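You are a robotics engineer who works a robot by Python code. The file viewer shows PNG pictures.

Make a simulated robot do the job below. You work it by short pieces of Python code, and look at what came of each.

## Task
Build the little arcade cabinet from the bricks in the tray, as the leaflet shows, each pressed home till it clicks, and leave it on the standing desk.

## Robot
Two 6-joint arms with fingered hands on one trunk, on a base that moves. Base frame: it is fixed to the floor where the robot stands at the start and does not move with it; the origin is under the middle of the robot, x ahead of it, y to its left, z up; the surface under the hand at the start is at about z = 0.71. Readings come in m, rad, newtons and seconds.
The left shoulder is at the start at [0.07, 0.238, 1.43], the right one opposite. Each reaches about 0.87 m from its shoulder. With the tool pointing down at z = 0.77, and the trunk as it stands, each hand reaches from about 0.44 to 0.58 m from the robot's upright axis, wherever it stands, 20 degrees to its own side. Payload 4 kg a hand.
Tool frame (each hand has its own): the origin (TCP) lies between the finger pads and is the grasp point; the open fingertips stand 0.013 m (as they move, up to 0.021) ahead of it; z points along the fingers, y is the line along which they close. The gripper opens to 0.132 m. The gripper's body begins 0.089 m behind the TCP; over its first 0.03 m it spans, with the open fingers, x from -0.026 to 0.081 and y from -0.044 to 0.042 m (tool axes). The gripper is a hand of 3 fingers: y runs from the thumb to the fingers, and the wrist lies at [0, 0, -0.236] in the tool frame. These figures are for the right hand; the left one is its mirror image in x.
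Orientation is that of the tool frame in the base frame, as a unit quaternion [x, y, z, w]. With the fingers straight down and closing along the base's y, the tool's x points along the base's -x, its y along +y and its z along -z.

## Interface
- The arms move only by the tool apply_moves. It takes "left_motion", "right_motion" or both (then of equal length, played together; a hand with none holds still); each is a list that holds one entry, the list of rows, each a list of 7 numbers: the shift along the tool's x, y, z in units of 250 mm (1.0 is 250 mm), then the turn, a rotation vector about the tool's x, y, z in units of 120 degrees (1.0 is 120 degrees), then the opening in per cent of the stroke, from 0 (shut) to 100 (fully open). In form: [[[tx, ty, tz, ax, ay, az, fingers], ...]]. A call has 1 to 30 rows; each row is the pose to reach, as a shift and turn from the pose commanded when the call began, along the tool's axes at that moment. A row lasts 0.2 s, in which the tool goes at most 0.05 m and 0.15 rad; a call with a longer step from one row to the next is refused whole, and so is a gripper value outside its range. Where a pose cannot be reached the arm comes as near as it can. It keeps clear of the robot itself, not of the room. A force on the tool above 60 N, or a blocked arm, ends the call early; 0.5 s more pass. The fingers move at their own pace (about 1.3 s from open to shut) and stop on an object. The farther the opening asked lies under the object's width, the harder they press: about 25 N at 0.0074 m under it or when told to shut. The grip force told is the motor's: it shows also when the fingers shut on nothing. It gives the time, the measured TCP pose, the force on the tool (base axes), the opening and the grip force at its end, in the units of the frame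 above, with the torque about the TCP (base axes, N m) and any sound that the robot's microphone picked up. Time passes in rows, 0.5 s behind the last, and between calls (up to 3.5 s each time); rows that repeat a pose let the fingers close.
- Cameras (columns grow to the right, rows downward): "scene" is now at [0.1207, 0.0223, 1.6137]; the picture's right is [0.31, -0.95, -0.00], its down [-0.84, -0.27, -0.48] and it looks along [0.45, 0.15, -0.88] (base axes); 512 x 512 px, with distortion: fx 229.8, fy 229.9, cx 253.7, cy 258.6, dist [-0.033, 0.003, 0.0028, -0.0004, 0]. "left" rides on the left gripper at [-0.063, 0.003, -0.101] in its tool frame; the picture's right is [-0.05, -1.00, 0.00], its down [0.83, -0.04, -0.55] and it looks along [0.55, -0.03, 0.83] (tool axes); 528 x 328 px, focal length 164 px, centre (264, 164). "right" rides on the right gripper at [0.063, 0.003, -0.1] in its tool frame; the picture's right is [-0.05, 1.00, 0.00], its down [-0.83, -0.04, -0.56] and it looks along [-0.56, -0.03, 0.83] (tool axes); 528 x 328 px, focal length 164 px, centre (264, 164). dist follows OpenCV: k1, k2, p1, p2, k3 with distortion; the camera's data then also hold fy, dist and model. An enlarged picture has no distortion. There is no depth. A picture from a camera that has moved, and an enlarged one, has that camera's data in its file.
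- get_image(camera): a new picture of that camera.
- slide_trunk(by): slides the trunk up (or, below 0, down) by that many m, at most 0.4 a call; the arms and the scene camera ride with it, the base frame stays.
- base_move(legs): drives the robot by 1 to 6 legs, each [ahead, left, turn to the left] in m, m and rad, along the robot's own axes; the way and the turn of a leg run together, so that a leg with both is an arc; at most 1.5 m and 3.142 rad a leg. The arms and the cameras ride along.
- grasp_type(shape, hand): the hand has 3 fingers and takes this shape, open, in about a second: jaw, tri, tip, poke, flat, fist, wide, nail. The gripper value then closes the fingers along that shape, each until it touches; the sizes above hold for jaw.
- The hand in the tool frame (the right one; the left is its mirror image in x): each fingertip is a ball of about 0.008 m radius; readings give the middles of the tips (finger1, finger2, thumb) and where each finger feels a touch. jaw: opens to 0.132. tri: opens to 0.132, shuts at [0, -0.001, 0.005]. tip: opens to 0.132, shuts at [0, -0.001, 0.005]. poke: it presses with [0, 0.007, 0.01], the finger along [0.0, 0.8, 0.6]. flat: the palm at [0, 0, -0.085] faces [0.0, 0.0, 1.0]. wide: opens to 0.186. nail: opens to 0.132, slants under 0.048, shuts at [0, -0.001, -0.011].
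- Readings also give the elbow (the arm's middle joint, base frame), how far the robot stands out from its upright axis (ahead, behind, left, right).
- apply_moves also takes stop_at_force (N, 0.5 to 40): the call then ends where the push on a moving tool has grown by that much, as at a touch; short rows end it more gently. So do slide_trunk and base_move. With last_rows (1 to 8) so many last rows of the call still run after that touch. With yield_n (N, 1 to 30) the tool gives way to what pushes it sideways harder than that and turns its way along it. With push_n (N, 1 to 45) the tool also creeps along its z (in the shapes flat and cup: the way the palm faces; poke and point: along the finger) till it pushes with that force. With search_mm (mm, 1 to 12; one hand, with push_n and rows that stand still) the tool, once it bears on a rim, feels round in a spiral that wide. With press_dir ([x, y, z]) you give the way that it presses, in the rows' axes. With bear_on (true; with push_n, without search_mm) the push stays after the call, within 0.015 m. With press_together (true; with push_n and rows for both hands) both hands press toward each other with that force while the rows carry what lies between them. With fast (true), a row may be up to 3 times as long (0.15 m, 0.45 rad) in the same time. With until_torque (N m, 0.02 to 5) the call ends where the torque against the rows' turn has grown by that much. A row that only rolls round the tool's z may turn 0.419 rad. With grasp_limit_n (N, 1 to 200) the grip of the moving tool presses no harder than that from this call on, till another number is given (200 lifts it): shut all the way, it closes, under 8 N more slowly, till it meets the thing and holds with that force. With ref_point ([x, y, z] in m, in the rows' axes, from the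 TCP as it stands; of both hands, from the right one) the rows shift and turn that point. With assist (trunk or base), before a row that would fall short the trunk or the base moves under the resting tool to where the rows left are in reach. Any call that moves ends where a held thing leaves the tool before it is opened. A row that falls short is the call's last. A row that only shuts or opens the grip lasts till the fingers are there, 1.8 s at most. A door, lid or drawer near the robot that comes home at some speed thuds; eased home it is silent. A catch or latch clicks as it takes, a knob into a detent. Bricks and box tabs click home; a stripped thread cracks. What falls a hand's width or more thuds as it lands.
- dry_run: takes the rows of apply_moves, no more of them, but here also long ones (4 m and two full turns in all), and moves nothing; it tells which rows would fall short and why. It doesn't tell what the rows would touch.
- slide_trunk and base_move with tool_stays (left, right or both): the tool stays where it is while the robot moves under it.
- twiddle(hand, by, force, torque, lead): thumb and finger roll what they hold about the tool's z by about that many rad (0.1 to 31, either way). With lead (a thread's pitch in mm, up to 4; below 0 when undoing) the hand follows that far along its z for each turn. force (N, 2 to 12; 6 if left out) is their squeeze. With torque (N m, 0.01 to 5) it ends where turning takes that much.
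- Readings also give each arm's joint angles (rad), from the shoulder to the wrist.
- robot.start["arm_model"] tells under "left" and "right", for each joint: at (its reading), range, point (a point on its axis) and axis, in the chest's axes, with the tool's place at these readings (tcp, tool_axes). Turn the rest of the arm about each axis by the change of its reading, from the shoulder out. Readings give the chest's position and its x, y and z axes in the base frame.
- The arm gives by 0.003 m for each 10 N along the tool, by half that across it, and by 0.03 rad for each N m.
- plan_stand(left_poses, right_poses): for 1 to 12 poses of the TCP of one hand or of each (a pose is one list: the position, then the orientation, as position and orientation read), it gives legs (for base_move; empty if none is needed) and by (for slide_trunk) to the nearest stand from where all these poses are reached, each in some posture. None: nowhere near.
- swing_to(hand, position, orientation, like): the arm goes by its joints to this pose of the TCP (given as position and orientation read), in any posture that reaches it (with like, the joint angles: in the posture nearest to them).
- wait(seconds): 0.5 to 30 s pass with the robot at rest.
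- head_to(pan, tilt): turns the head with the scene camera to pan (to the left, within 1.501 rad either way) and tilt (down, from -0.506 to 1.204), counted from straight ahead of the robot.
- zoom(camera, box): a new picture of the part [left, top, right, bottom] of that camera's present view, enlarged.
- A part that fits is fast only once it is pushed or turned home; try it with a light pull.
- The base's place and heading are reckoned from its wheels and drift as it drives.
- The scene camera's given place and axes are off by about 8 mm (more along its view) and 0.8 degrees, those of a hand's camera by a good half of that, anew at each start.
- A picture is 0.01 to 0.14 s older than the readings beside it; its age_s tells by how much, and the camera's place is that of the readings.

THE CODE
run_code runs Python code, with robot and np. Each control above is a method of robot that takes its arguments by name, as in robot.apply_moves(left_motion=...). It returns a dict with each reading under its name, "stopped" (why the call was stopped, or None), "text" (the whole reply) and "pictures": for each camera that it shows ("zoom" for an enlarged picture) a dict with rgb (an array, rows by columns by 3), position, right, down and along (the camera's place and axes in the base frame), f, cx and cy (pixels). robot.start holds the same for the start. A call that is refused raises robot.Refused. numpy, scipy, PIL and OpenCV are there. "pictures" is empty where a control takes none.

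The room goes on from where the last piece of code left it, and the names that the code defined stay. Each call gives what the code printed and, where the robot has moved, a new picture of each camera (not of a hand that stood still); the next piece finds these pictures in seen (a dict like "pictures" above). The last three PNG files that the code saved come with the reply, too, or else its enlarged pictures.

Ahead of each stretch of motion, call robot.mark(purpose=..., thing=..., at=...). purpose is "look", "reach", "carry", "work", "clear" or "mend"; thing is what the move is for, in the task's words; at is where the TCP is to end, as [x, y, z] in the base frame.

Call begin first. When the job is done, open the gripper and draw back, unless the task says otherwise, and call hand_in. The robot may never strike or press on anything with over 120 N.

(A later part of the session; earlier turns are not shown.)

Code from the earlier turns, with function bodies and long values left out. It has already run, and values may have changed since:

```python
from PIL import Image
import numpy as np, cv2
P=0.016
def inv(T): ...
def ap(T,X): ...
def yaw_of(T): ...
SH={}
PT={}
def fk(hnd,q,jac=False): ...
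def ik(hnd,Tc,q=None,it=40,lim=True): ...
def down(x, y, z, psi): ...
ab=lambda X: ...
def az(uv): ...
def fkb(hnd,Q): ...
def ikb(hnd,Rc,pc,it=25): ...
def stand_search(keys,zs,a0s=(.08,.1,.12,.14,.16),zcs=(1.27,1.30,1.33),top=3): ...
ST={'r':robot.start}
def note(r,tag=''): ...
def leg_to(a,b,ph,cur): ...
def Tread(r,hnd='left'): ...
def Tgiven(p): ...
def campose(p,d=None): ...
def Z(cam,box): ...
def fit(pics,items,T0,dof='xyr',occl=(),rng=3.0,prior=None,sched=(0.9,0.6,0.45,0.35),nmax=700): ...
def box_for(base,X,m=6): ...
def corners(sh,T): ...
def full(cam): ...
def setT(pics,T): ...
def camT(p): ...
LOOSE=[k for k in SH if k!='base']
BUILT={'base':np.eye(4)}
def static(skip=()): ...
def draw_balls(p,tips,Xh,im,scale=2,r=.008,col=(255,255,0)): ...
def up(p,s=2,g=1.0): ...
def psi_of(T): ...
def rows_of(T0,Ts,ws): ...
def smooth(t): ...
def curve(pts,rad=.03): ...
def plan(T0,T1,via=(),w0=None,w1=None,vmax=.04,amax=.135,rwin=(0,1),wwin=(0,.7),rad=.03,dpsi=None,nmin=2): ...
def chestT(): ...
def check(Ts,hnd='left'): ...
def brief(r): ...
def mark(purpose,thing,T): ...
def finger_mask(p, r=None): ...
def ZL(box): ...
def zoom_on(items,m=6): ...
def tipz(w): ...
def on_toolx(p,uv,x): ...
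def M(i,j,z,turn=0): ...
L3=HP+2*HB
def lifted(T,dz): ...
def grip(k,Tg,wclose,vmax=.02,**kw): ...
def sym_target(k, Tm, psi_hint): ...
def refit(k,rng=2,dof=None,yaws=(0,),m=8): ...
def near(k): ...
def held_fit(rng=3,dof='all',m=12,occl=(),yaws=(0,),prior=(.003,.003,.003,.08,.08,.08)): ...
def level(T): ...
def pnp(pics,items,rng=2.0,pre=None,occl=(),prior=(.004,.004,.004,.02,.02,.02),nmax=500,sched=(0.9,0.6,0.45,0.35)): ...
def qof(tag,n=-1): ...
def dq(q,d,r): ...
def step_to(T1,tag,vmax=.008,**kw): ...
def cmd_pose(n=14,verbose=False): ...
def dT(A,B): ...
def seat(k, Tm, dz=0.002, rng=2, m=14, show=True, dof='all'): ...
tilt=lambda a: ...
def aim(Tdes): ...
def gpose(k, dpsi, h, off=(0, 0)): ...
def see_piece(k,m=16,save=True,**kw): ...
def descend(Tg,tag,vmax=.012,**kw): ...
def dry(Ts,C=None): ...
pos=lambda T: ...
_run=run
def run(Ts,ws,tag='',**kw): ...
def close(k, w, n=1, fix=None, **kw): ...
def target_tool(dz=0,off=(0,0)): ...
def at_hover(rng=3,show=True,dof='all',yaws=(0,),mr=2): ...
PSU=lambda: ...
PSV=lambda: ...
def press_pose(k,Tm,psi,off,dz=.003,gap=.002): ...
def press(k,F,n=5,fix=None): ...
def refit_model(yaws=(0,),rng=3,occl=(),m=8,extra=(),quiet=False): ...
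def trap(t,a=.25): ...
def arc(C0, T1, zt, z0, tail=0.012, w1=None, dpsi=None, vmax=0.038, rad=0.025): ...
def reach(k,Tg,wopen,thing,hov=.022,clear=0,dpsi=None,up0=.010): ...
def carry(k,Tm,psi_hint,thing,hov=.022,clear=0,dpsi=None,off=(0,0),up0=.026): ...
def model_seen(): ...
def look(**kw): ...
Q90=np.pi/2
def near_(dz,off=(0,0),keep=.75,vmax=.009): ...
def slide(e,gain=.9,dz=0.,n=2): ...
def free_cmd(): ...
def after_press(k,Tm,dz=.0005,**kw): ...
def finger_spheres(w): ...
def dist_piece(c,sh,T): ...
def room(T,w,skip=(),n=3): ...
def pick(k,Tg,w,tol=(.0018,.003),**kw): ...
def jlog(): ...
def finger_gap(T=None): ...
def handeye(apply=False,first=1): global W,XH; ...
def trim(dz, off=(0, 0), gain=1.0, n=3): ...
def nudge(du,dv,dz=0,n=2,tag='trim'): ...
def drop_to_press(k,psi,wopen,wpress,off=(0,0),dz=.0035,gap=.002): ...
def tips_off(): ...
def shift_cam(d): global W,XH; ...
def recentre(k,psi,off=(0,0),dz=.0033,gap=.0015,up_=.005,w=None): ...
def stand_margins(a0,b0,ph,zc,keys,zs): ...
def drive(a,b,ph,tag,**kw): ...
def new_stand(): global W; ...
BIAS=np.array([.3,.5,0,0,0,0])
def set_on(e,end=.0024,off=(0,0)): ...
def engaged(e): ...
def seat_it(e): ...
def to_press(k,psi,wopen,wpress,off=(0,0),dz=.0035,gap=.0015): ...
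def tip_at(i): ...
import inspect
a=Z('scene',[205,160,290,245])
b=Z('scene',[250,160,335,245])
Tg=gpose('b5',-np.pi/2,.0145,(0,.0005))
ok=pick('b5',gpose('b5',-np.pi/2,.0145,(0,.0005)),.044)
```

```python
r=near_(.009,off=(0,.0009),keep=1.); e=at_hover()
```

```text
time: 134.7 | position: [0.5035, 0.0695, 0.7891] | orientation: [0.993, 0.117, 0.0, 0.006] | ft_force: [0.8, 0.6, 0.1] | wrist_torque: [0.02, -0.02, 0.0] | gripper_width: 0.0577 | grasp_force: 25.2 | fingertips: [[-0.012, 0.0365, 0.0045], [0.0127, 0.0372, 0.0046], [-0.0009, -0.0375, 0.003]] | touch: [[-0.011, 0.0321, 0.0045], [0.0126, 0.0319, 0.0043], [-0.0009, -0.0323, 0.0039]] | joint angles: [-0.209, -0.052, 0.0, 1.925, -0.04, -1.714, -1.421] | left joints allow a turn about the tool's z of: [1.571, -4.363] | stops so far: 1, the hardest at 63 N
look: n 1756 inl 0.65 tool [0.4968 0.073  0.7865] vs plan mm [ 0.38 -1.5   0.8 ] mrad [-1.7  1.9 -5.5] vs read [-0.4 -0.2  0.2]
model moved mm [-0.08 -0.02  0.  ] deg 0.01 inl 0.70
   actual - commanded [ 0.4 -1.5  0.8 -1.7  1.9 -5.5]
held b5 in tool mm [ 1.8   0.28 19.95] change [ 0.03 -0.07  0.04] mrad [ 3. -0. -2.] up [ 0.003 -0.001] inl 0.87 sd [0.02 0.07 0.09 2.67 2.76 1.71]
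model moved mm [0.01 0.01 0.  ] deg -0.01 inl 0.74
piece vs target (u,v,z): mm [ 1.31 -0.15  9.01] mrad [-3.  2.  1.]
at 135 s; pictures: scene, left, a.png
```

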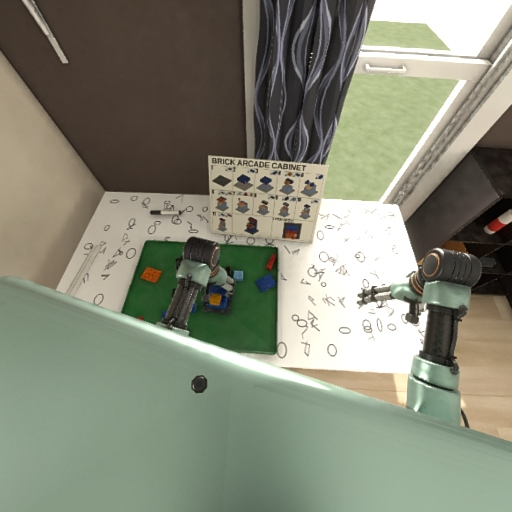

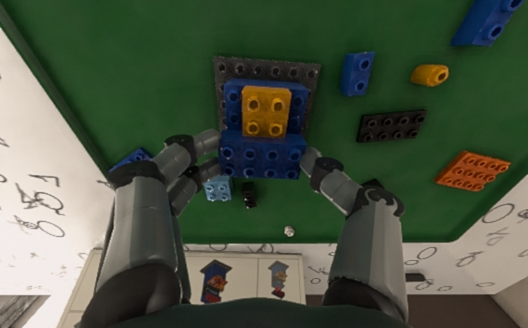

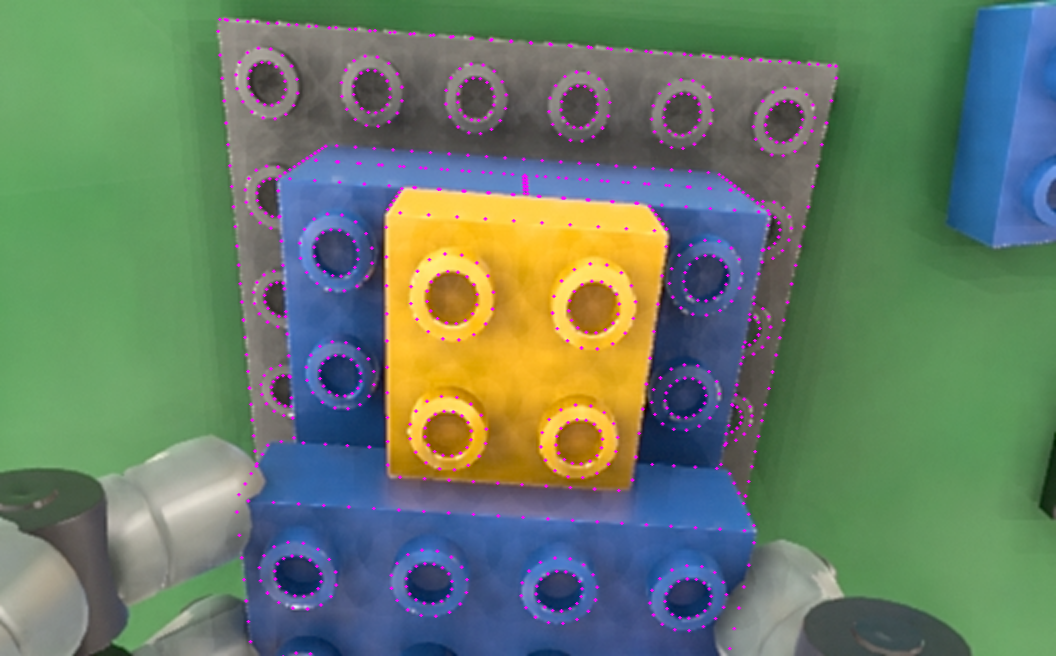

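```python
e=seat_it(e)
```

```text
time: 135.8 | position: [0.5021, 0.0718, 0.7823] | orientation: [0.993, 0.117, 0.001, 0.005] | ft_force: [0.8, 0.0, 2.5] | wrist_torque: [0.0, -0.01, -0.06] | gripper_width: 0.0574 | grasp_force: 25.0 | fingertips: [[-0.012, 0.0365, 0.0045], [0.0127, 0.0372, 0.0046], [-0.0009, -0.0375, 0.003]] | touch: [[-0.0104, 0.0317, 0.0045], [0.0119, 0.0318, 0.0052], [-0.0005, -0.0327, 0.0038]] | joint angles: [-0.209, -0.044, 0.0, 1.906, -0.031, -1.693, -1.417] | left joints allow a turn about the tool's z of: [1.571, -4.363] | stops so far: 1, the hardest at 63 N
look: n 1751 inl 0.68 tool [0.4967 0.0744 0.7806] vs plan mm [ 0.51 -1.38  1.49] mrad [-1.1  1.1 -6.2] vs read [ 0.4 -1.2  0.2]
model moved mm [-0.02  0.02  0.  ] deg -0.04 inl 0.66
look: n 1749 inl 0.70 tool [0.4967 0.0745 0.7806] vs plan mm [-0.03  0.03 -0.01] mrad [-0.  -0.1 -0.1] vs read [ 0.3 -1.2  0.2]
   actual - commanded [ 0.5 -1.4  1.5 -1.2  0.9 -6.3]
held b5 in tool mm [ 1.72  0.34 19.63] change [-0.09  0.05 -0.32] mrad [-1.  1.  2.] up [ 0.001 -0.001] inl 0.90 sd [0.02 0.06 0.09 2.55 2.83 1.78]
model moved mm [-0.03  0.05  0.  ] deg -0.00 inl 0.72
piece vs target (u,v,z): mm [0.   0.11 3.4 ] mrad [-1.  1. -1.]
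engaged True
at 136 s; pictures: scene, left, a.png
```

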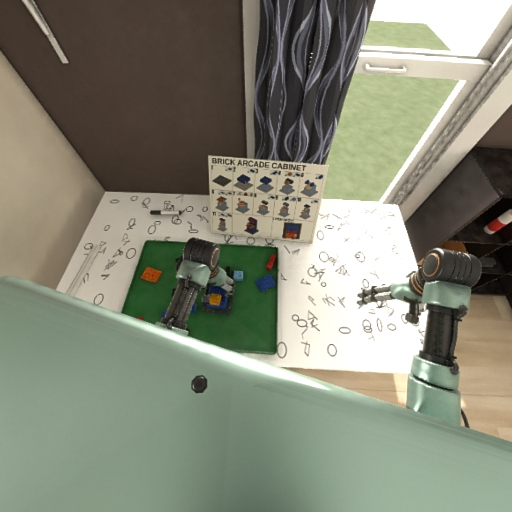

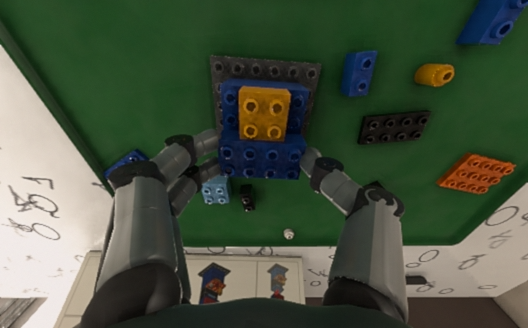

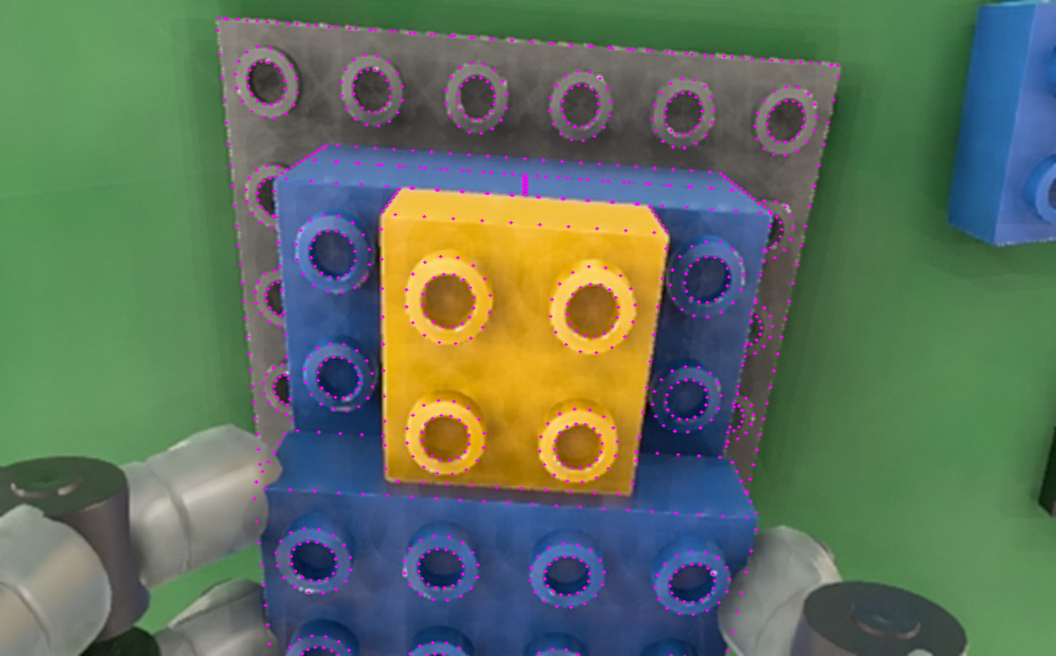

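```python
T,e=to_press('b5',PSU()-np.pi,.076,.016,gap=.002)
```

```text
time: 138.4 | position: [0.5038, 0.0732, 0.8027] | orientation: [0.994, 0.113, 0.003, 0.001] | ft_force: [0.9, 0.3, 0.9] | wrist_torque: [0.0, -0.01, -0.02] | gripper_width: 0.0227 | grasp_force: 7.8 | fingertips: [[-0.0121, 0.0178, 0.0047], [0.012, 0.0185, 0.0048], [-0.0007, -0.0191, 0.0031]] | joint angles: [-0.204, -0.051, 0.0, 1.963, -0.051, -1.751, -1.433] | left joints allow a turn about the tool's z of: [1.571, -4.363] | stops so far: 1, the hardest at 63 N
look: n 1611 inl 0.56 tool [0.4977 0.0759 0.8001] vs plan mm [-0.2   0.19 -0.1 ] mrad [ 1.4 -6.7 -2.3] vs read [ 0.1 -1.3  0.2]
model moved mm [0.02 0.14 0.  ] deg -0.07 inl 0.68
look: n 1634 inl 0.61 tool [0.4977 0.076  0.8   ] vs plan mm [ 0.02  0.11 -0.13] mrad [ 0.2 -0.   0.1] vs read [ 0.1 -1.2  0.1]
   actual - commanded [-0.2  0.3 -0.2  1.6 -6.7 -2.2]
model moved mm [-0.02  0.1   0.  ] deg 0.01 inl 0.68
b5 seat: mm [-0.17  0.27  3.35] mrad [ 7.  4. -1.] inl 0.87 sd [0.03 0.07 0.14 3.78 3.52 1.92]
tips in model frame, from the place: [[16.3, -12.4, 37.7], [16.9, 11.7, 37.8], [-20.6, -1.0, 39.4]]
at 139 s; pictures: scene, left, a.png
```

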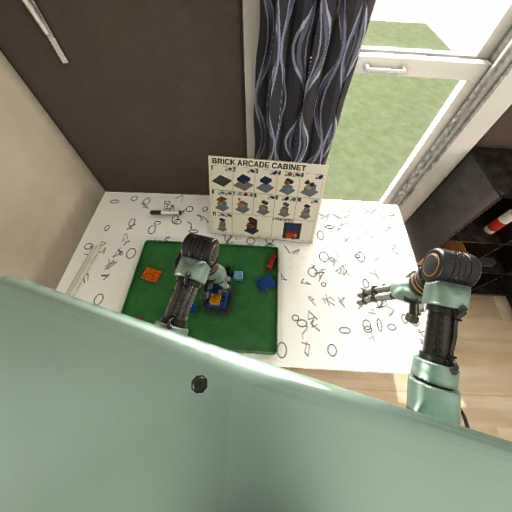

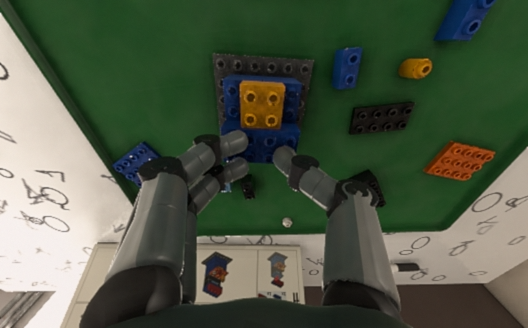

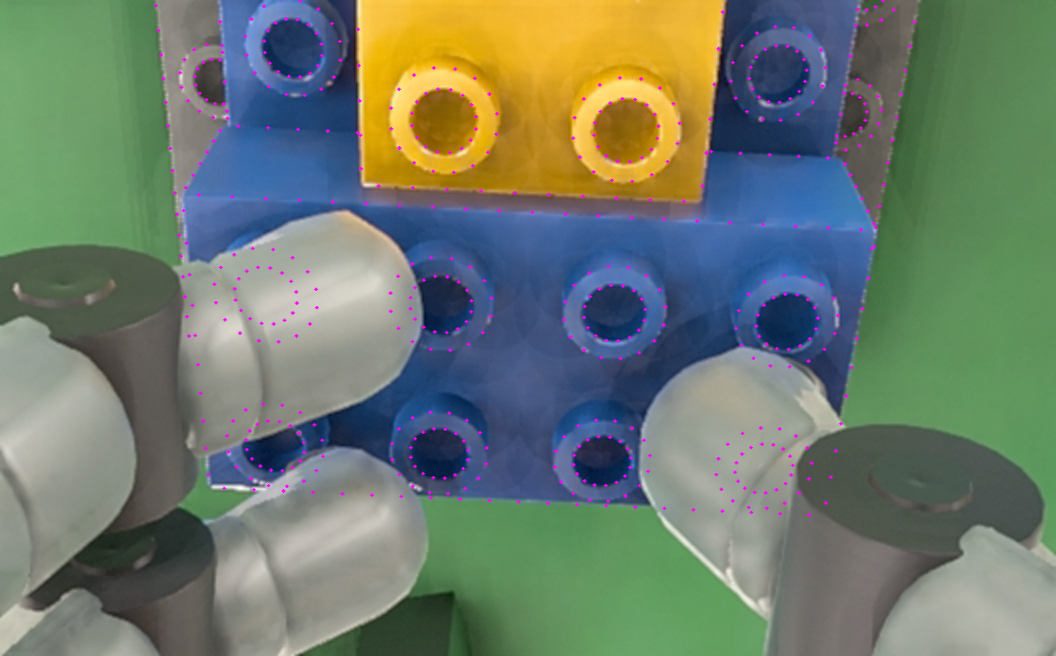

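```python
r=press('b5',32,n=6); T,e=after_press('b5',ST['Tm'])
```

```text
time: 140.3 | position: [0.5053, 0.0707, 0.7944] | orientation: [0.994, 0.11, 0.005, 0.005] | ft_force: [-3.8, -0.3, 31.0] | mean force: [-3.14, -1.3, 21.03] | wrist_torque: [-0.27, 0.03, 0.0] | gripper_width: 0.0148 | grasp_force: 0.0 | fingertips: [[-0.0119, 0.012, 0.0022], [0.0123, 0.0113, 0.0033], [-0.0001, -0.0166, 0.0043]] | touch: [[-0.0095, 0.0102, 0.0118], [0.0077, 0.0087, 0.0116], [-0.0053, -0.0203, 0.0121]] | joint angles: [-0.199, -0.042, 0.0, 1.93, -0.03, -1.723, -1.429] | left joints allow a turn about the tool's z of: [1.571, -4.363] | heard: click | stops so far: 1, the hardest at 63 N
look: n 1638 inl 0.62 tool [0.4983 0.0743 0.7928] vs plan mm [ 0.08 -0.34  1.01] mrad [ 2.4 -1.6  0.3] vs read [-0.9 -0.3  0.5]
model moved mm [0.02 0.1  0.  ] deg 0.00 inl 0.68
   actual - commanded [ 1.  -1.9 13.7 -8.4 -6.4  1.5]
model moved mm [ 0.   -0.01  0.  ] deg -0.02 inl 0.69
b5 seat: mm [-0.22  0.34 -0.19] mrad [6. 6. 1.] inl 0.79 sd [0.03 0.08 0.17 5.48 3.86 2.33]
tips in model frame, from the place: [[12.3, -12.0, 33.1], [11.6, 12.2, 32.2], [-16.3, -0.2, 30.8]]
at 140 s; pictures: scene, left, a.png
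```

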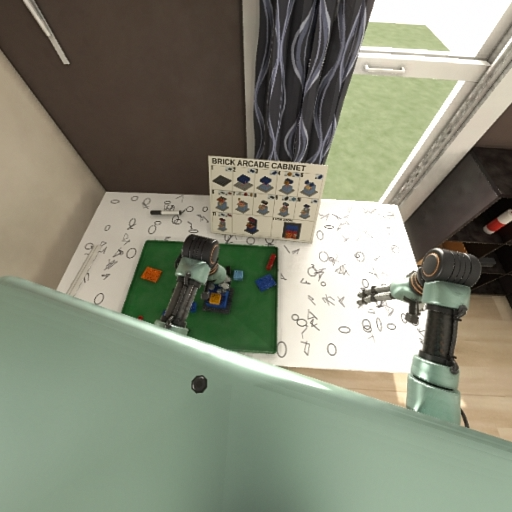

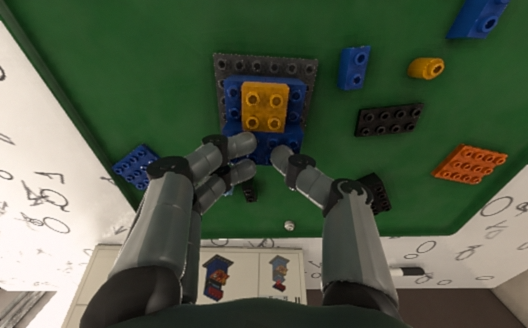

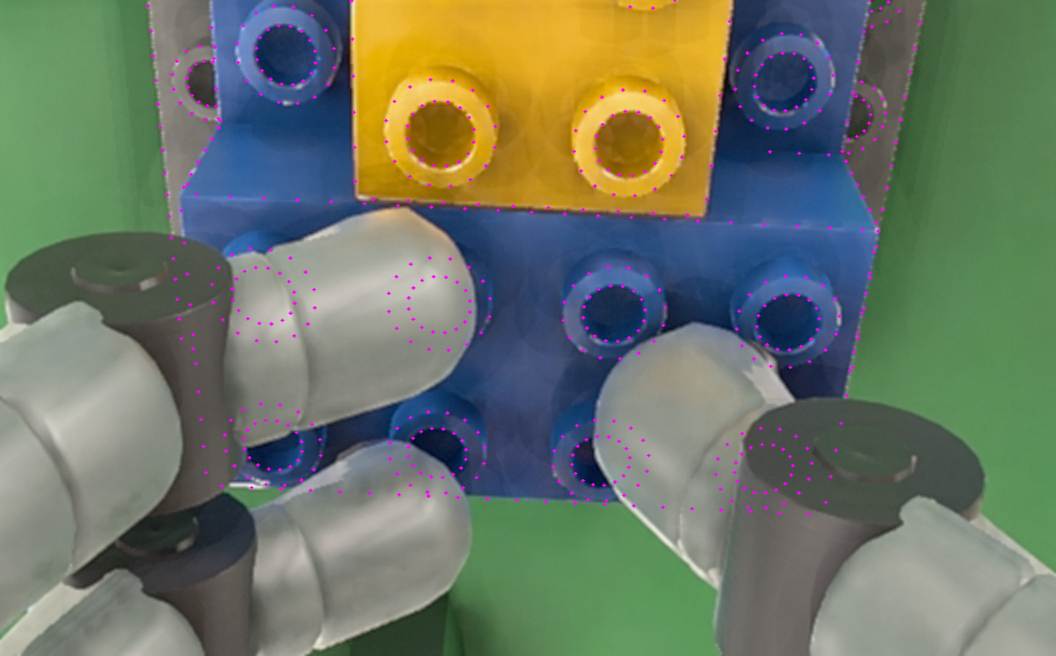

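```python
BUILT['b5']=ST['Tm'].copy()
for k in ['c1','c2','kpl','org','yrd','red','wht']:
    print(k,SH[k],PT[k][:3,3].round(4),np.degrees(yaw_of(PT[k])).round(1), ((inv(PT['base'])@PT[k])[:2,3]*1000).round(0))
for k in ['c1','c2']:
    Tg=gpose(k,0,.0165); print(k,np.degrees(psi_of(Tg)),room(Tg,.034,skip=[k]))
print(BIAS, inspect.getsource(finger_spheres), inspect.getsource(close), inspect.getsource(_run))
Image.fromarray(up(seen['left'],2,.75)).save('a.png')
```

```text
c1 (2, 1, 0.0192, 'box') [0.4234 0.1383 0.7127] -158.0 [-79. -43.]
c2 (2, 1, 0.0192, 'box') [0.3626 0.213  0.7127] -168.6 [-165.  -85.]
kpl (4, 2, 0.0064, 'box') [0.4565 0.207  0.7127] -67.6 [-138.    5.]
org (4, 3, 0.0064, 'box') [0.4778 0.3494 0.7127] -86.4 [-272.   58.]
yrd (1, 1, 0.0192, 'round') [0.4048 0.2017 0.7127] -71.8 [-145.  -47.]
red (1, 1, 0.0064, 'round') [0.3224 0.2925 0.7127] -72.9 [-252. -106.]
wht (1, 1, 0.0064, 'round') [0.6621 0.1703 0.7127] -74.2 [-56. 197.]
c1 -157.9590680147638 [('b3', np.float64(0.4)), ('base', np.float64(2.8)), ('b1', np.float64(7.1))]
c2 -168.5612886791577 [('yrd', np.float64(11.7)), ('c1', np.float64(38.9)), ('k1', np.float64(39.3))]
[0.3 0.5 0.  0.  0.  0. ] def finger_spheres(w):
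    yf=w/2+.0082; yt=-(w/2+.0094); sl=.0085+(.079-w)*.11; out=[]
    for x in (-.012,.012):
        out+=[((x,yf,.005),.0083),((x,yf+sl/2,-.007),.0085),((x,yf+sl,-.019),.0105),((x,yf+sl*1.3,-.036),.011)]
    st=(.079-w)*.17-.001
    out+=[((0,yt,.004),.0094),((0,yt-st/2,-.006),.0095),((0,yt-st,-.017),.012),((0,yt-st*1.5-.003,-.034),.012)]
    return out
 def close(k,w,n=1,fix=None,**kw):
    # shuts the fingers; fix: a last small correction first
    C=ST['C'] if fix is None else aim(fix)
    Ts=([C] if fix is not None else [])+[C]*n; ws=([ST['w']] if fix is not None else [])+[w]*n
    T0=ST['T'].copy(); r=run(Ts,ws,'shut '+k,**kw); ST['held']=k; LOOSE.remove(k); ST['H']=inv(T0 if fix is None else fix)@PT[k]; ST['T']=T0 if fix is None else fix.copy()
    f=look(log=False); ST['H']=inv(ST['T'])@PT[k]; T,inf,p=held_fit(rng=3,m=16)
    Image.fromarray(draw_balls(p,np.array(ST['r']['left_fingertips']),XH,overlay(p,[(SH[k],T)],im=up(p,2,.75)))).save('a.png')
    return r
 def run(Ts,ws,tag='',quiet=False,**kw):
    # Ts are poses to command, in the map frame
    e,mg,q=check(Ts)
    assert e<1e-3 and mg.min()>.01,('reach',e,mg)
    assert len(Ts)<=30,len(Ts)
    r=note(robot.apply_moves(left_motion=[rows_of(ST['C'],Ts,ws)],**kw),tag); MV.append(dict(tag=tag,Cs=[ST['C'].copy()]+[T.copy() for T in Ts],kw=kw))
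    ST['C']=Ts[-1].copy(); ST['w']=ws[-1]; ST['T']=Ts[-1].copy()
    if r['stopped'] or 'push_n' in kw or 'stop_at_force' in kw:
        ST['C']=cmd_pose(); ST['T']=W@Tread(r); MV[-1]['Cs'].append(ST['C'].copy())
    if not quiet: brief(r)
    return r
at 140 s; pictures: a.png
```

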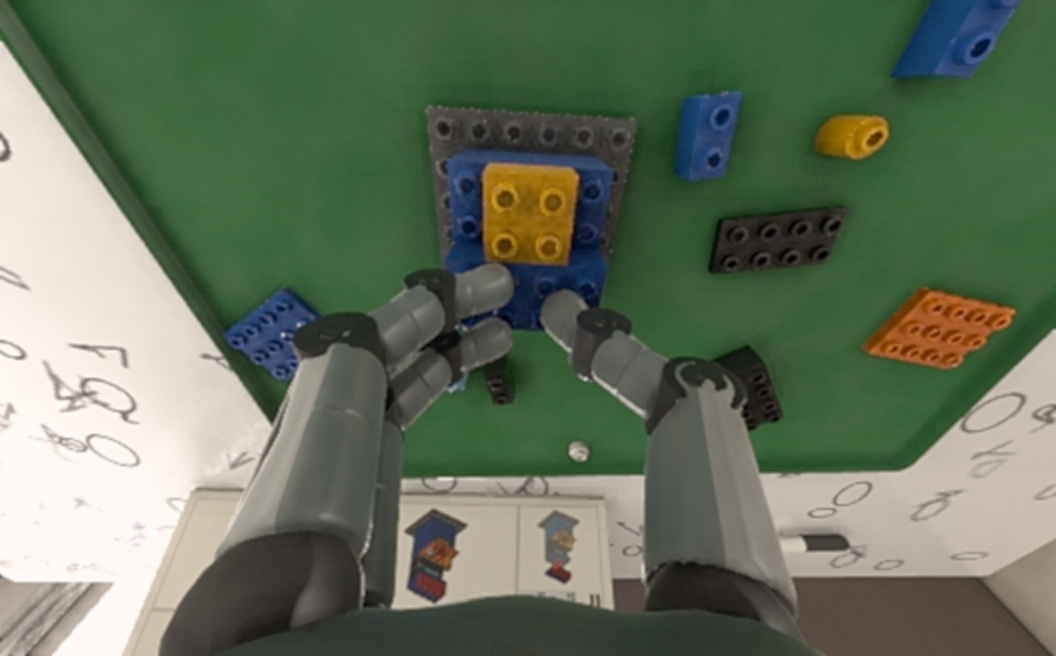

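```python
for dp in (0,np.pi):
  for w,off in ((.026,(0,0)),(.027,(0,-.002)),(.027,(-.001,-.002)),(.027,(.001,.002)),(.028,(-.002,-.003))):
    Tg=gpose('c1',dp,.0165,off); print(round(dp,1),w,off,[room(lifted(Tg,z),w,skip=['c1'],n=2) for z in (0,.012,.022)])
Image.fromarray(up(seen['left'],1,.75)).save('a.png')
```

```text
0 0.026 (0, 0) [[('b3', np.float64(3.5)), ('base', np.float64(5.0))], [('b3', np.float64(5.3)), ('base', np.float64(15.0))], [('b3', np.float64(11.2)), ('b5', np.float64(18.6))]]
0 0.027 (0, -0.002) [[('b3', np.float64(5.0)), ('base', np.float64(6.1))], [('b3', np.float64(6.7)), ('base', np.float64(15.9))], [('b3', np.float64(12.5)), ('b5', np.float64(19.6))]]
0 0.027 (-0.001, -0.002) [[('b3', np.float64(4.9)), ('base', np.float64(6.2))], [('b3', np.float64(6.6)), ('base', np.float64(16.0))], [('b3', np.float64(12.4)), ('yel', np.float64(20.1))]]
0 0.027 (0.001, 0.002) [[('b3', np.float64(1.2)), ('base', np.float64(3.4))], [('b3', np.float64(3.4)), ('yel', np.float64(13.1))], [('b3', np.float64(9.5)), ('b5', np.float64(16.4))]]
0 0.028 (-0.002, -0.003) [[('b3', np.float64(5.3)), ('base', np.float64(6.8))], [('b3', np.float64(7.0)), ('base', np.float64(16.4))], [('b3', np.float64(12.9)), ('yel', np.float64(20.6))]]
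3.1 0.026 (0, 0) [[('b3', np.float64(3.4)), ('base', np.float64(4.5))], [('b3', np.float64(7.0)), ('base', np.float64(13.0))], [('b3', np.float64(11.8)), ('yel', np.float64(17.8))]]
3.1 0.027 (0, -0.002) [[('b3', np.float64(1.9)), ('base', np.float64(2.5))], [('b3', np.float64(4.8)), ('base', np.float64(11.8))], [('b3', np.float64(10.2)), ('yel', np.float64(15.8))]]
3.1 0.027 (-0.001, -0.002) [[('b3', np.float64(1.7)), ('base', np.float64(2.7))], [('b3', np.float64(4.6)), ('base', np.float64(11.9))], [('b3', np.float64(10.0)), ('yel', np.float64(15.8))]]
3.1 0.027 (0.001, 0.002) [[('b3', np.float64(5.0)), ('base', np.float64(5.6))], [('b3', np.float64(8.8)), ('base', np.float64(13.7))], [('b3', np.float64(13.3)), ('yel', np.float64(19.4))]]
3.1 0.028 (-0.002, -0.003) [[('b3', np.float64(0.8)), ('base', np.float64(1.8))], [('b3', np.float64(3.3)), ('base', np.float64(11.4))], [('b3', np.float64(9.0)), ('yel', np.float64(14.7))]]
at 140 s; pictures: a.png
```

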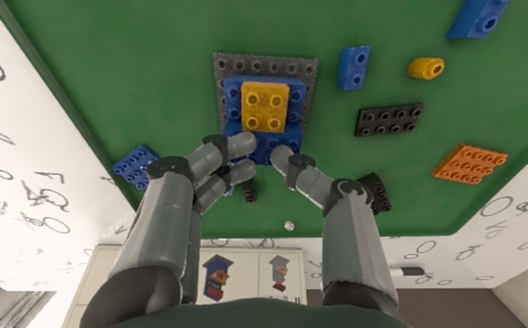

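```python
def path_room(Ts,ws,skip=()):
    out=[]
    for i in range(1,len(Ts)):
        for s in (.5,1):
            T=Ts[i].copy(); T[:3,3]=Ts[i-1][:3,3]*(1-s)+Ts[i][:3,3]*s; rr=room(T,ws[i],skip=skip,n=1)[0]; out.append((rr[0],float(rr[1])))
    return out
def reach(k,Tg,wopen,thing,hov=.022,clear=0,dpsi=None,up0=.010,go=True):
    C0=ST['C']; D0=ST['D'].copy(); ST['D']=BIAS.copy(); Th=aim(lifted(Tg,hov)); z0=ST['T'][2,3]+up0
    Ts,ws=arc(C0,Th,max(clear,z0+.012),z0,w1=wopen,dpsi=dpsi)
    pr=path_room([T for T in Ts if np.linalg.norm((T-C0)[:2,3])>.004],[w for T,w in zip(Ts,ws) if np.linalg.norm((T-C0)[:2,3])>.004]); m=min(pr,key=lambda a:a[1]); print('rows',len(Ts),'least room on the way',m)
    if not go or m[1]<3: ST['D']=D0; print('NOT MOVED',pr); return None
    ST['Tg']=Tg.copy(); ST['thing']=thing; mark('reach',thing,Tg); return run(Ts,ws,'reach '+k)
r=reach('c1',gpose('c1',0,.0165,(0,-.0015)),.027,'blue 1x2 brick',hov=.018)
if r: see_piece('c1'); refit_model()
```

```text
rows 7 least room on the way ('b3', 9.3)
time: 142.2 | position: [0.4299, 0.1356, 0.7548] | orientation: [0.982, 0.188, -0.003, 0.0] | ft_force: [-0.6, -1.0, -0.1] | wrist_torque: [-0.02, 0.02, 0.03] | gripper_width: 0.0276 | grasp_force: 0.1 | fingertips: [[-0.0112, 0.0213, 0.0046], [0.0119, 0.0218, 0.0048], [-0.0008, -0.0231, 0.0037]] | joint angles: [-0.422, 0.257, 0.0, 1.965, 0.236, -1.536, -1.161] | left joints allow a turn about the tool's z of: [1.745, -4.014] | stops so far: 1, the hardest at 63 N
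look: n 874 inl 0.59 tool [0.4232 0.1401 0.7535] vs plan mm [0.7  0.88 1.53] mrad [-1.8  6.8  1.3] vs read [0.3 0.1 0.9]
model moved mm [ 1.44 -8.91  0.  ] deg -0.77 inl 0.62
look: n 1115 inl 0.77 tool [0.4232 0.1401 0.7534] vs plan mm [-0.02 -0.01 -0.01] mrad [ 0.7 -0.9  0. ] vs read [0.3 0.1 0.9]
   actual - commanded [ 0.7  0.9  1.5 -1.2  5.9  1.3]
c1 moved mm [ 0.05 -0.03  0.  ] deg 0.21 inl 0.88
   in tool mm [-0.22  1.79 40.72]
model moved mm [-0.03  0.01  0.  ] deg -0.02 inl 0.62
at 142 s; pictures: scene, left, a.png
```

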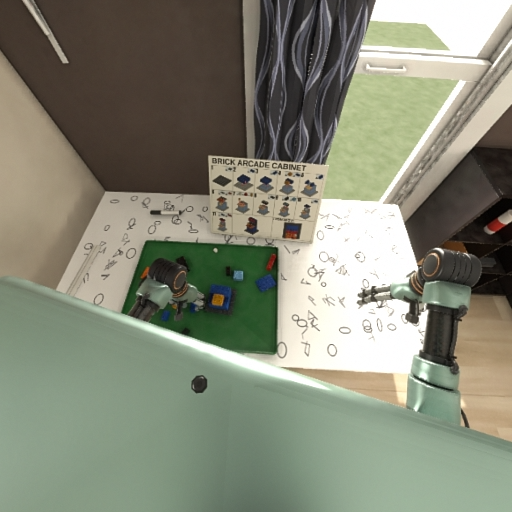

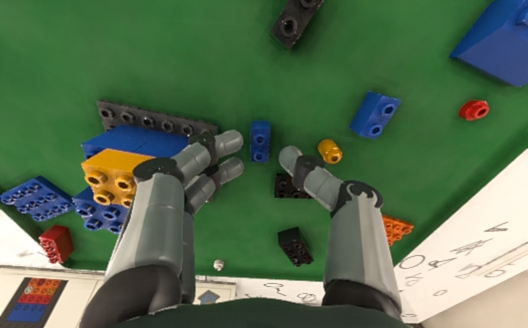

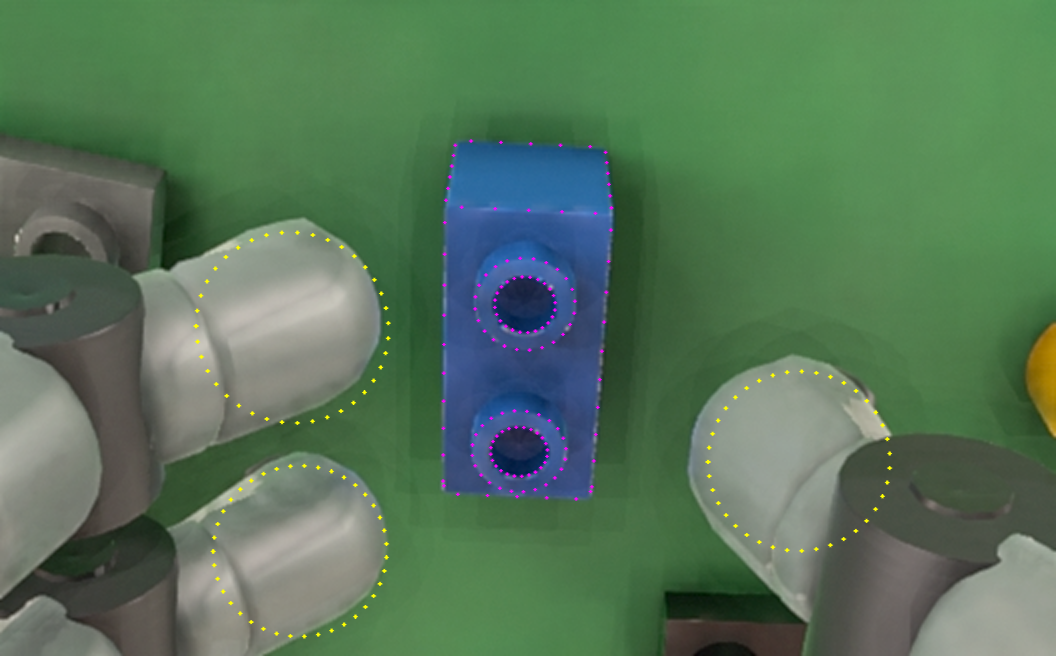

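```python
Tg=gpose('c1',0,.0165,(0,.0003)); print(room(Tg,.027,skip=['c1']), ab(PT['slp'][:2,3]))
ok=pick('c1',Tg,.0,tol=(.0015,.002)); print(ok)
```

```text
[('base', np.float64(10.6)), ('b3', np.float64(10.6)), ('b1', np.float64(15.9))] [0.3551 0.1664]
time: 142.9 | position: [0.43, 0.1337, 0.7359] | orientation: [0.982, 0.189, 0.001, -0.001] | ft_force: [0.4, -0.3, 0.0] | wrist_torque: [-0.01, -0.02, -0.04] | gripper_width: 0.0276 | grasp_force: 0.0 | fingertips: [[-0.0112, 0.0213, 0.0046], [0.0119, 0.0218, 0.0048], [-0.0008, -0.0231, 0.0037]] | joint angles: [-0.419, 0.222, 0.0, 1.906, 0.202, -1.477, -1.187] | left joints allow a turn about the tool's z of: [1.745, -4.189] | stops so far: 1, the hardest at 63 N
look: n 966 inl 0.80 tool [0.423  0.1372 0.7343] vs plan mm [0.12 0.06 1.93] mrad [ 1.   4.8 -1.2] vs read [-0.1 -0.2  0.7]
   actual - commanded [ 0.1  0.1  1.9  1.   4.8 -1.2]
c1 moved mm [-0.03  0.01  0.  ] deg -0.11 inl 0.94
   in tool mm [ 0.77 -0.82 21.61]
time: 144.3 | position: [0.43, 0.1337, 0.736] | orientation: [0.982, 0.189, 0.001, 0.0] | ft_force: [0.4, 1.0, 1.0] | mean force: [-0.23, -0.12, 0.03] | wrist_torque: [0.0, -0.01, -0.02] | gripper_width: 0.0124 | grasp_force: 25.1 | fingertips: [[-0.0118, 0.0139, 0.005], [0.0128, 0.0128, 0.005], [0.0004, -0.0133, 0.0025]] | touch: [[-0.0123, 0.0084, 0.0049], [0.0106, 0.0081, 0.0051], [0.0008, -0.0064, 0.0041]] | joint angles: [-0.419, 0.222, 0.0, 1.906, 0.202, -1.477, -1.187] | left joints allow a turn about the tool's z of: [1.745, -4.189] | stops so far: 1, the hardest at 63 N
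look: n 787 inl 0.81 tool [0.423  0.1373 0.7344] vs plan mm [0.02 0.07 0.02] mrad [ 0.1 -1.5 -0.2] vs read [-0.1 -0.   0.6]
   actual - commanded [ 0.1  0.1  1.9  1.1  3.3 -1.4]
held c1 in tool mm [ 0.5   0.   20.28] change [-0.18  0.77 -1.35] mrad [ 41.   5. -20.] up [ 0.012 -0.04 ] inl 0.96 sd [0.22 0.03 0.33 5.48 5.39 3.31]
True
at 144 s; pictures: scene, left, a.png
```

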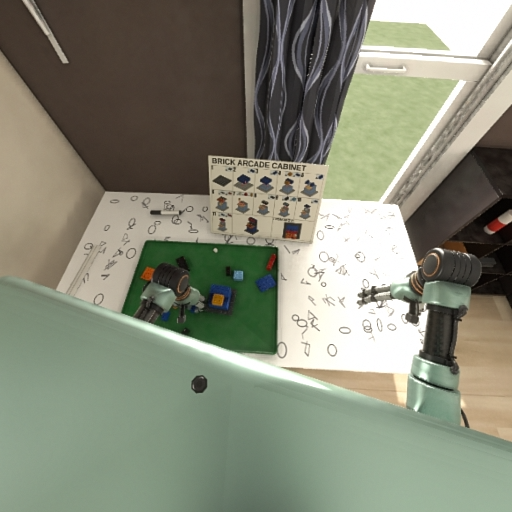

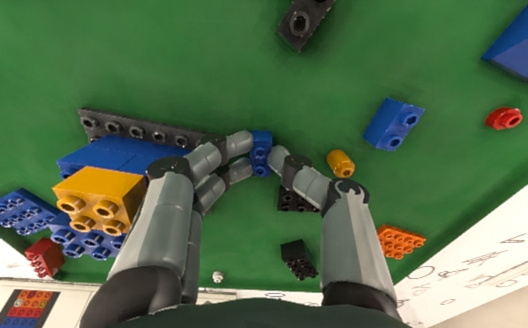

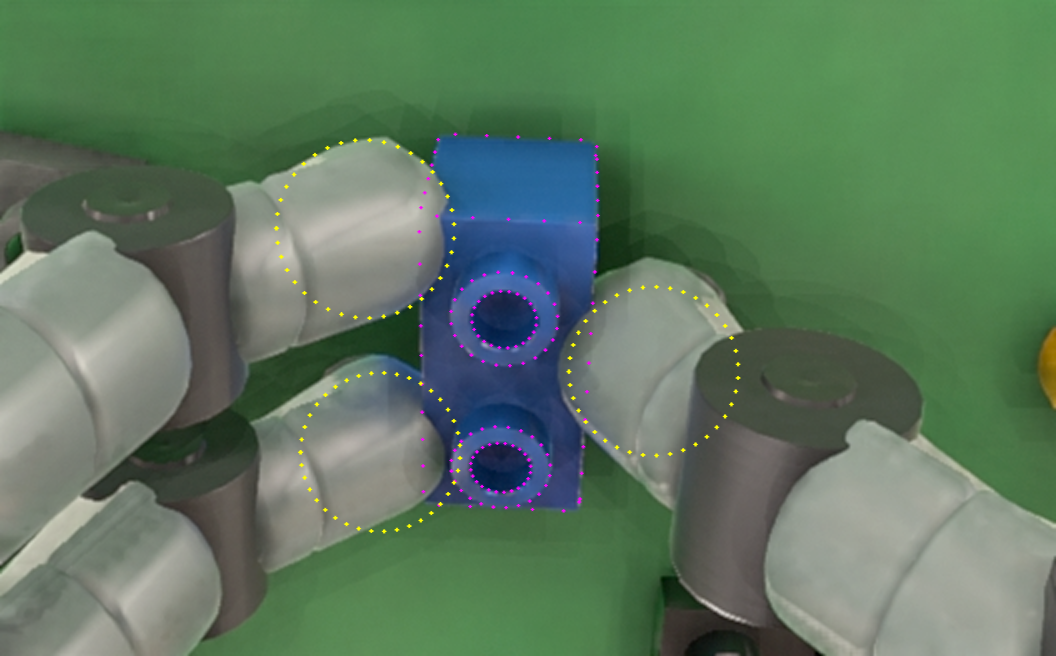

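```python
def held_room(T,k,H):
    sh=SH[k]; a,b=sh[0]*P/2,sh[1]*P/2
    pts=np.array([[x,y,0] for x in np.linspace(-a,a,2*sh[0]+1) for y in np.linspace(-b,b,2*sh[1]+1)]); X=ap(T@H,pts); res={}
    for q in LOOSE+list(BUILT):
        Tq=PT[q] if q in LOOSE else PT['base']@BUILT[q]
        if np.linalg.norm(Tq[:2,3]-X[:,:2].mean(0))<.1: res[q]=min(dist_piece(x,SH[q],Tq) for x in X)
    return min(((q,round(float(v)*1000,1)) for q,v in res.items()),key=lambda a:a[1],default=('none',99))
def carry(k,Tm,psi_hint,thing,hov=.022,clear=0,dpsi=None,off=(0,0),up0=.026,go=True):
    ST['Tm']=sym_target(k,Tm,psi_hint); C0=ST['C']; D0=ST['D'].copy(); ST['D']=BIAS.copy(); Th=aim(target_tool(hov,off)); z0=ST['T'][2,3]+up0
    Ts,ws=arc(C0,Th,max(clear,z0+.012),z0,tail=.008,dpsi=dpsi,vmax=.036)
    far=[T for T in Ts if np.linalg.norm((T-C0)[:2,3])>.004]; pr=path_room(far,[ST['r']['left_gripper_width']]*len(far)); hr=[held_room(T,k,ST['H']) for T in far]
    m=min(pr,key=lambda a:a[1]); mh=min(hr,key=lambda a:a[1]); print('rows',len(Ts),'least room: fingers',m,'piece',mh,'psi %.0f'%np.degrees(psi_of(Th)))
    if not go or m[1]<3 or mh[1]<2.5: ST['D']=D0; print('NOT MOVED',pr,hr); return None
    mark('carry',thing,target_tool(0)); return run(Ts,ws,'carry '+k)
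r=carry('c1',M(1,1.5,L3,Q90),PSU()-np.pi,ST['thing'],hov=.027,off=(-.001,-.001))
if r: e=at_hover(mr=3); print('tips from the place',((ap(inv(PT['base'])@ST['T'],np.array(ST['r']['left_fingertips']))-ST['Tm'][:3,3])*1000).round(1).tolist())
```

```text
rows 6 least room: fingers ('yel', 11.3) piece ('yel', 5.5) psi -169
time: 146.0 | position: [0.4686, 0.0795, 0.8087] | orientation: [0.995, 0.094, -0.001, 0.021] | ft_force: [0.7, -0.7, 0.1] | wrist_torque: [0.03, -0.02, 0.0] | gripper_width: 0.0123 | grasp_force: 25.5 | fingertips: [[-0.0118, 0.0139, 0.005], [0.0128, 0.0128, 0.005], [0.0004, -0.0133, 0.0025]] | touch: [[-0.0123, 0.0075, 0.0056], [0.0114, 0.0077, 0.0049], [-0.0004, -0.0066, 0.0041]] | joint angles: [-0.309, 0.033, 0.0, 2.072, 0.075, -1.763, -1.426] | left joints allow a turn about the tool's z of: [1.571, -4.363] | stops so far: 1, the hardest at 63 N
look: n 1494 inl 0.70 tool [0.4622 0.0825 0.8069] vs plan mm [ 0.83 -0.74  2.1 ] mrad [-2.2  3.9  1.4] vs read [ 0.3 -0.5  0.2]
model moved mm [-0.03  0.02  0.  ] deg -0.01 inl 0.67
   actual - commanded [ 0.8 -0.7  2.1 -2.2  3.9  1.4]
held c1 in tool mm [ 0.59 -0.02 20.33] change [ 0.09 -0.02  0.05] mrad [ 1. -1.  5.] up [0.004 0.002] inl 0.90 sd [0.25 0.03 0.37 6.02 5.93 3.32]
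model moved mm [-0.01 -0.03  0.  ] deg -0.04 inl 0.68
piece vs target (u,v,z): mm [ 0.34 -0.72 29.05] mrad [-5. -1. -2.]
tips from the place [[13.4, -13.3, 45.0], [12.7, 11.4, 44.8], [-13.7, -0.6, 46.3]]
at 146 s; pictures: scene, left, a.png
```

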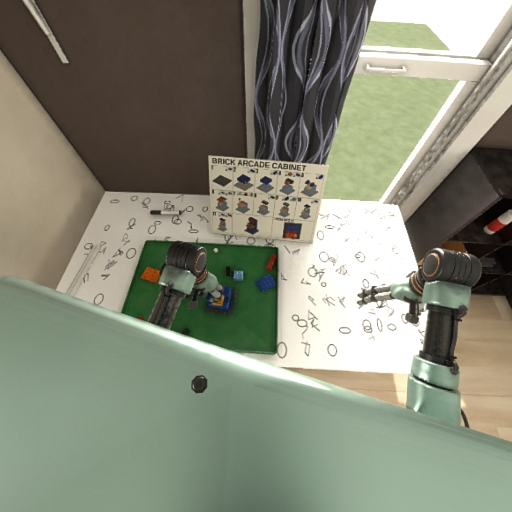

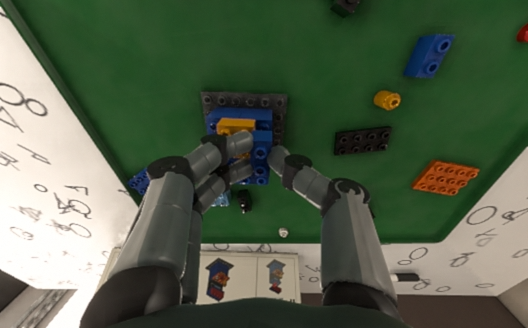

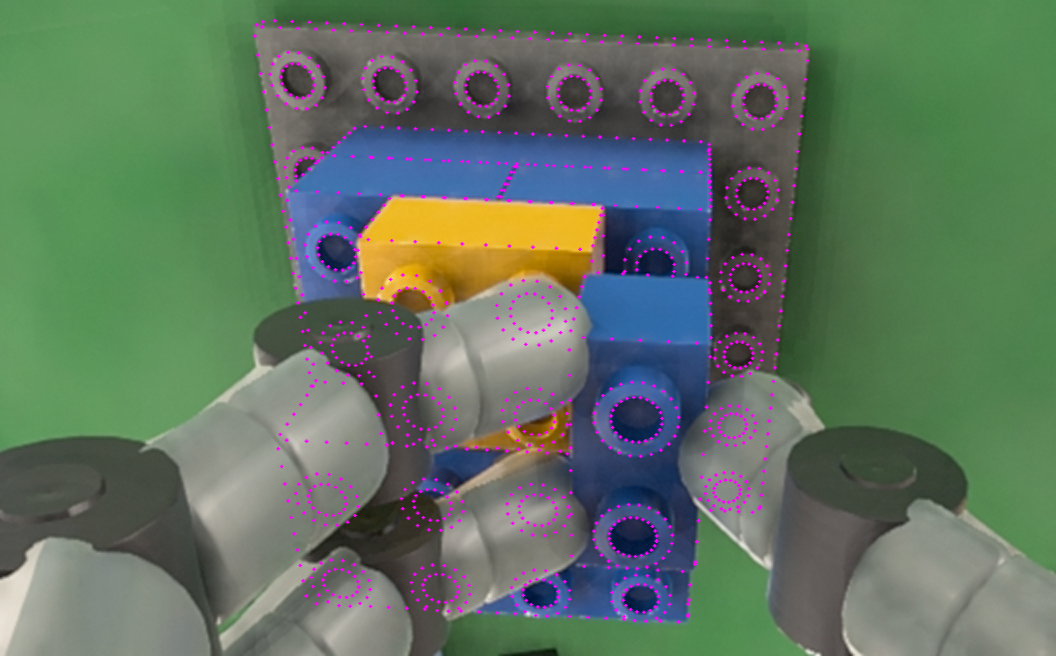

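```python
def tips_place(): print('tips from the place',((ap(inv(PT['base'])@ST['T'],np.array(ST['r']['left_fingertips']))-ST['Tm'][:3,3])*1000).round(1).tolist())
r=near_(.0176,off=(-.0004,-.0004),keep=1.,vmax=.005); e=at_hover(); tips_place()
```

```text
time: 147.2 | position: [0.4688, 0.0793, 0.7964] | orientation: [0.995, 0.095, 0.002, 0.02] | ft_force: [-0.6, -0.5, 0.3] | wrist_torque: [0.02, 0.01, 0.01] | gripper_width: 0.0123 | grasp_force: 25.7 | fingertips: [[-0.0118, 0.0139, 0.005], [0.0128, 0.0128, 0.005], [0.0004, -0.0133, 0.0025]] | touch: [[-0.0115, 0.0082, 0.0051], [0.0113, 0.0081, 0.0046], [-0.001, -0.0068, 0.0044]] | joint angles: [-0.318, 0.035, 0.0, 2.04, 0.073, -1.714, -1.428] | left joints allow a turn about the tool's z of: [1.571, -4.363] | stops so far: 1, the hardest at 63 N
look: n 1435 inl 0.71 tool [0.4624 0.0833 0.795 ] vs plan mm [ 0.95 -0.69  1.62] mrad [0.2 0.2 0.4] vs read [ 0.2 -0.7  0.6]
   actual - commanded [ 0.9 -0.7  1.6  0.2  0.2  0.4]
held c1 in tool mm [ 0.86 -0.15 20.63] change [ 0.27 -0.13  0.3 ] mrad [ 5.  4. -1.] up [-0.006 -0.008] inl 0.89 sd [0.21 0.03 0.32 5.04 5.08 3.39]
model moved mm [-0.01  0.04  0.  ] deg 0.01 inl 0.71
piece vs target (u,v,z): mm [-0.53  0.08 16.81] mrad [8. 6. 0.]
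tips from the place [[12.7, -12.9, 32.9], [12.0, 11.8, 33.0], [-14.4, -0.2, 34.4]]
at 147 s; pictures: scene, left, a.png
```

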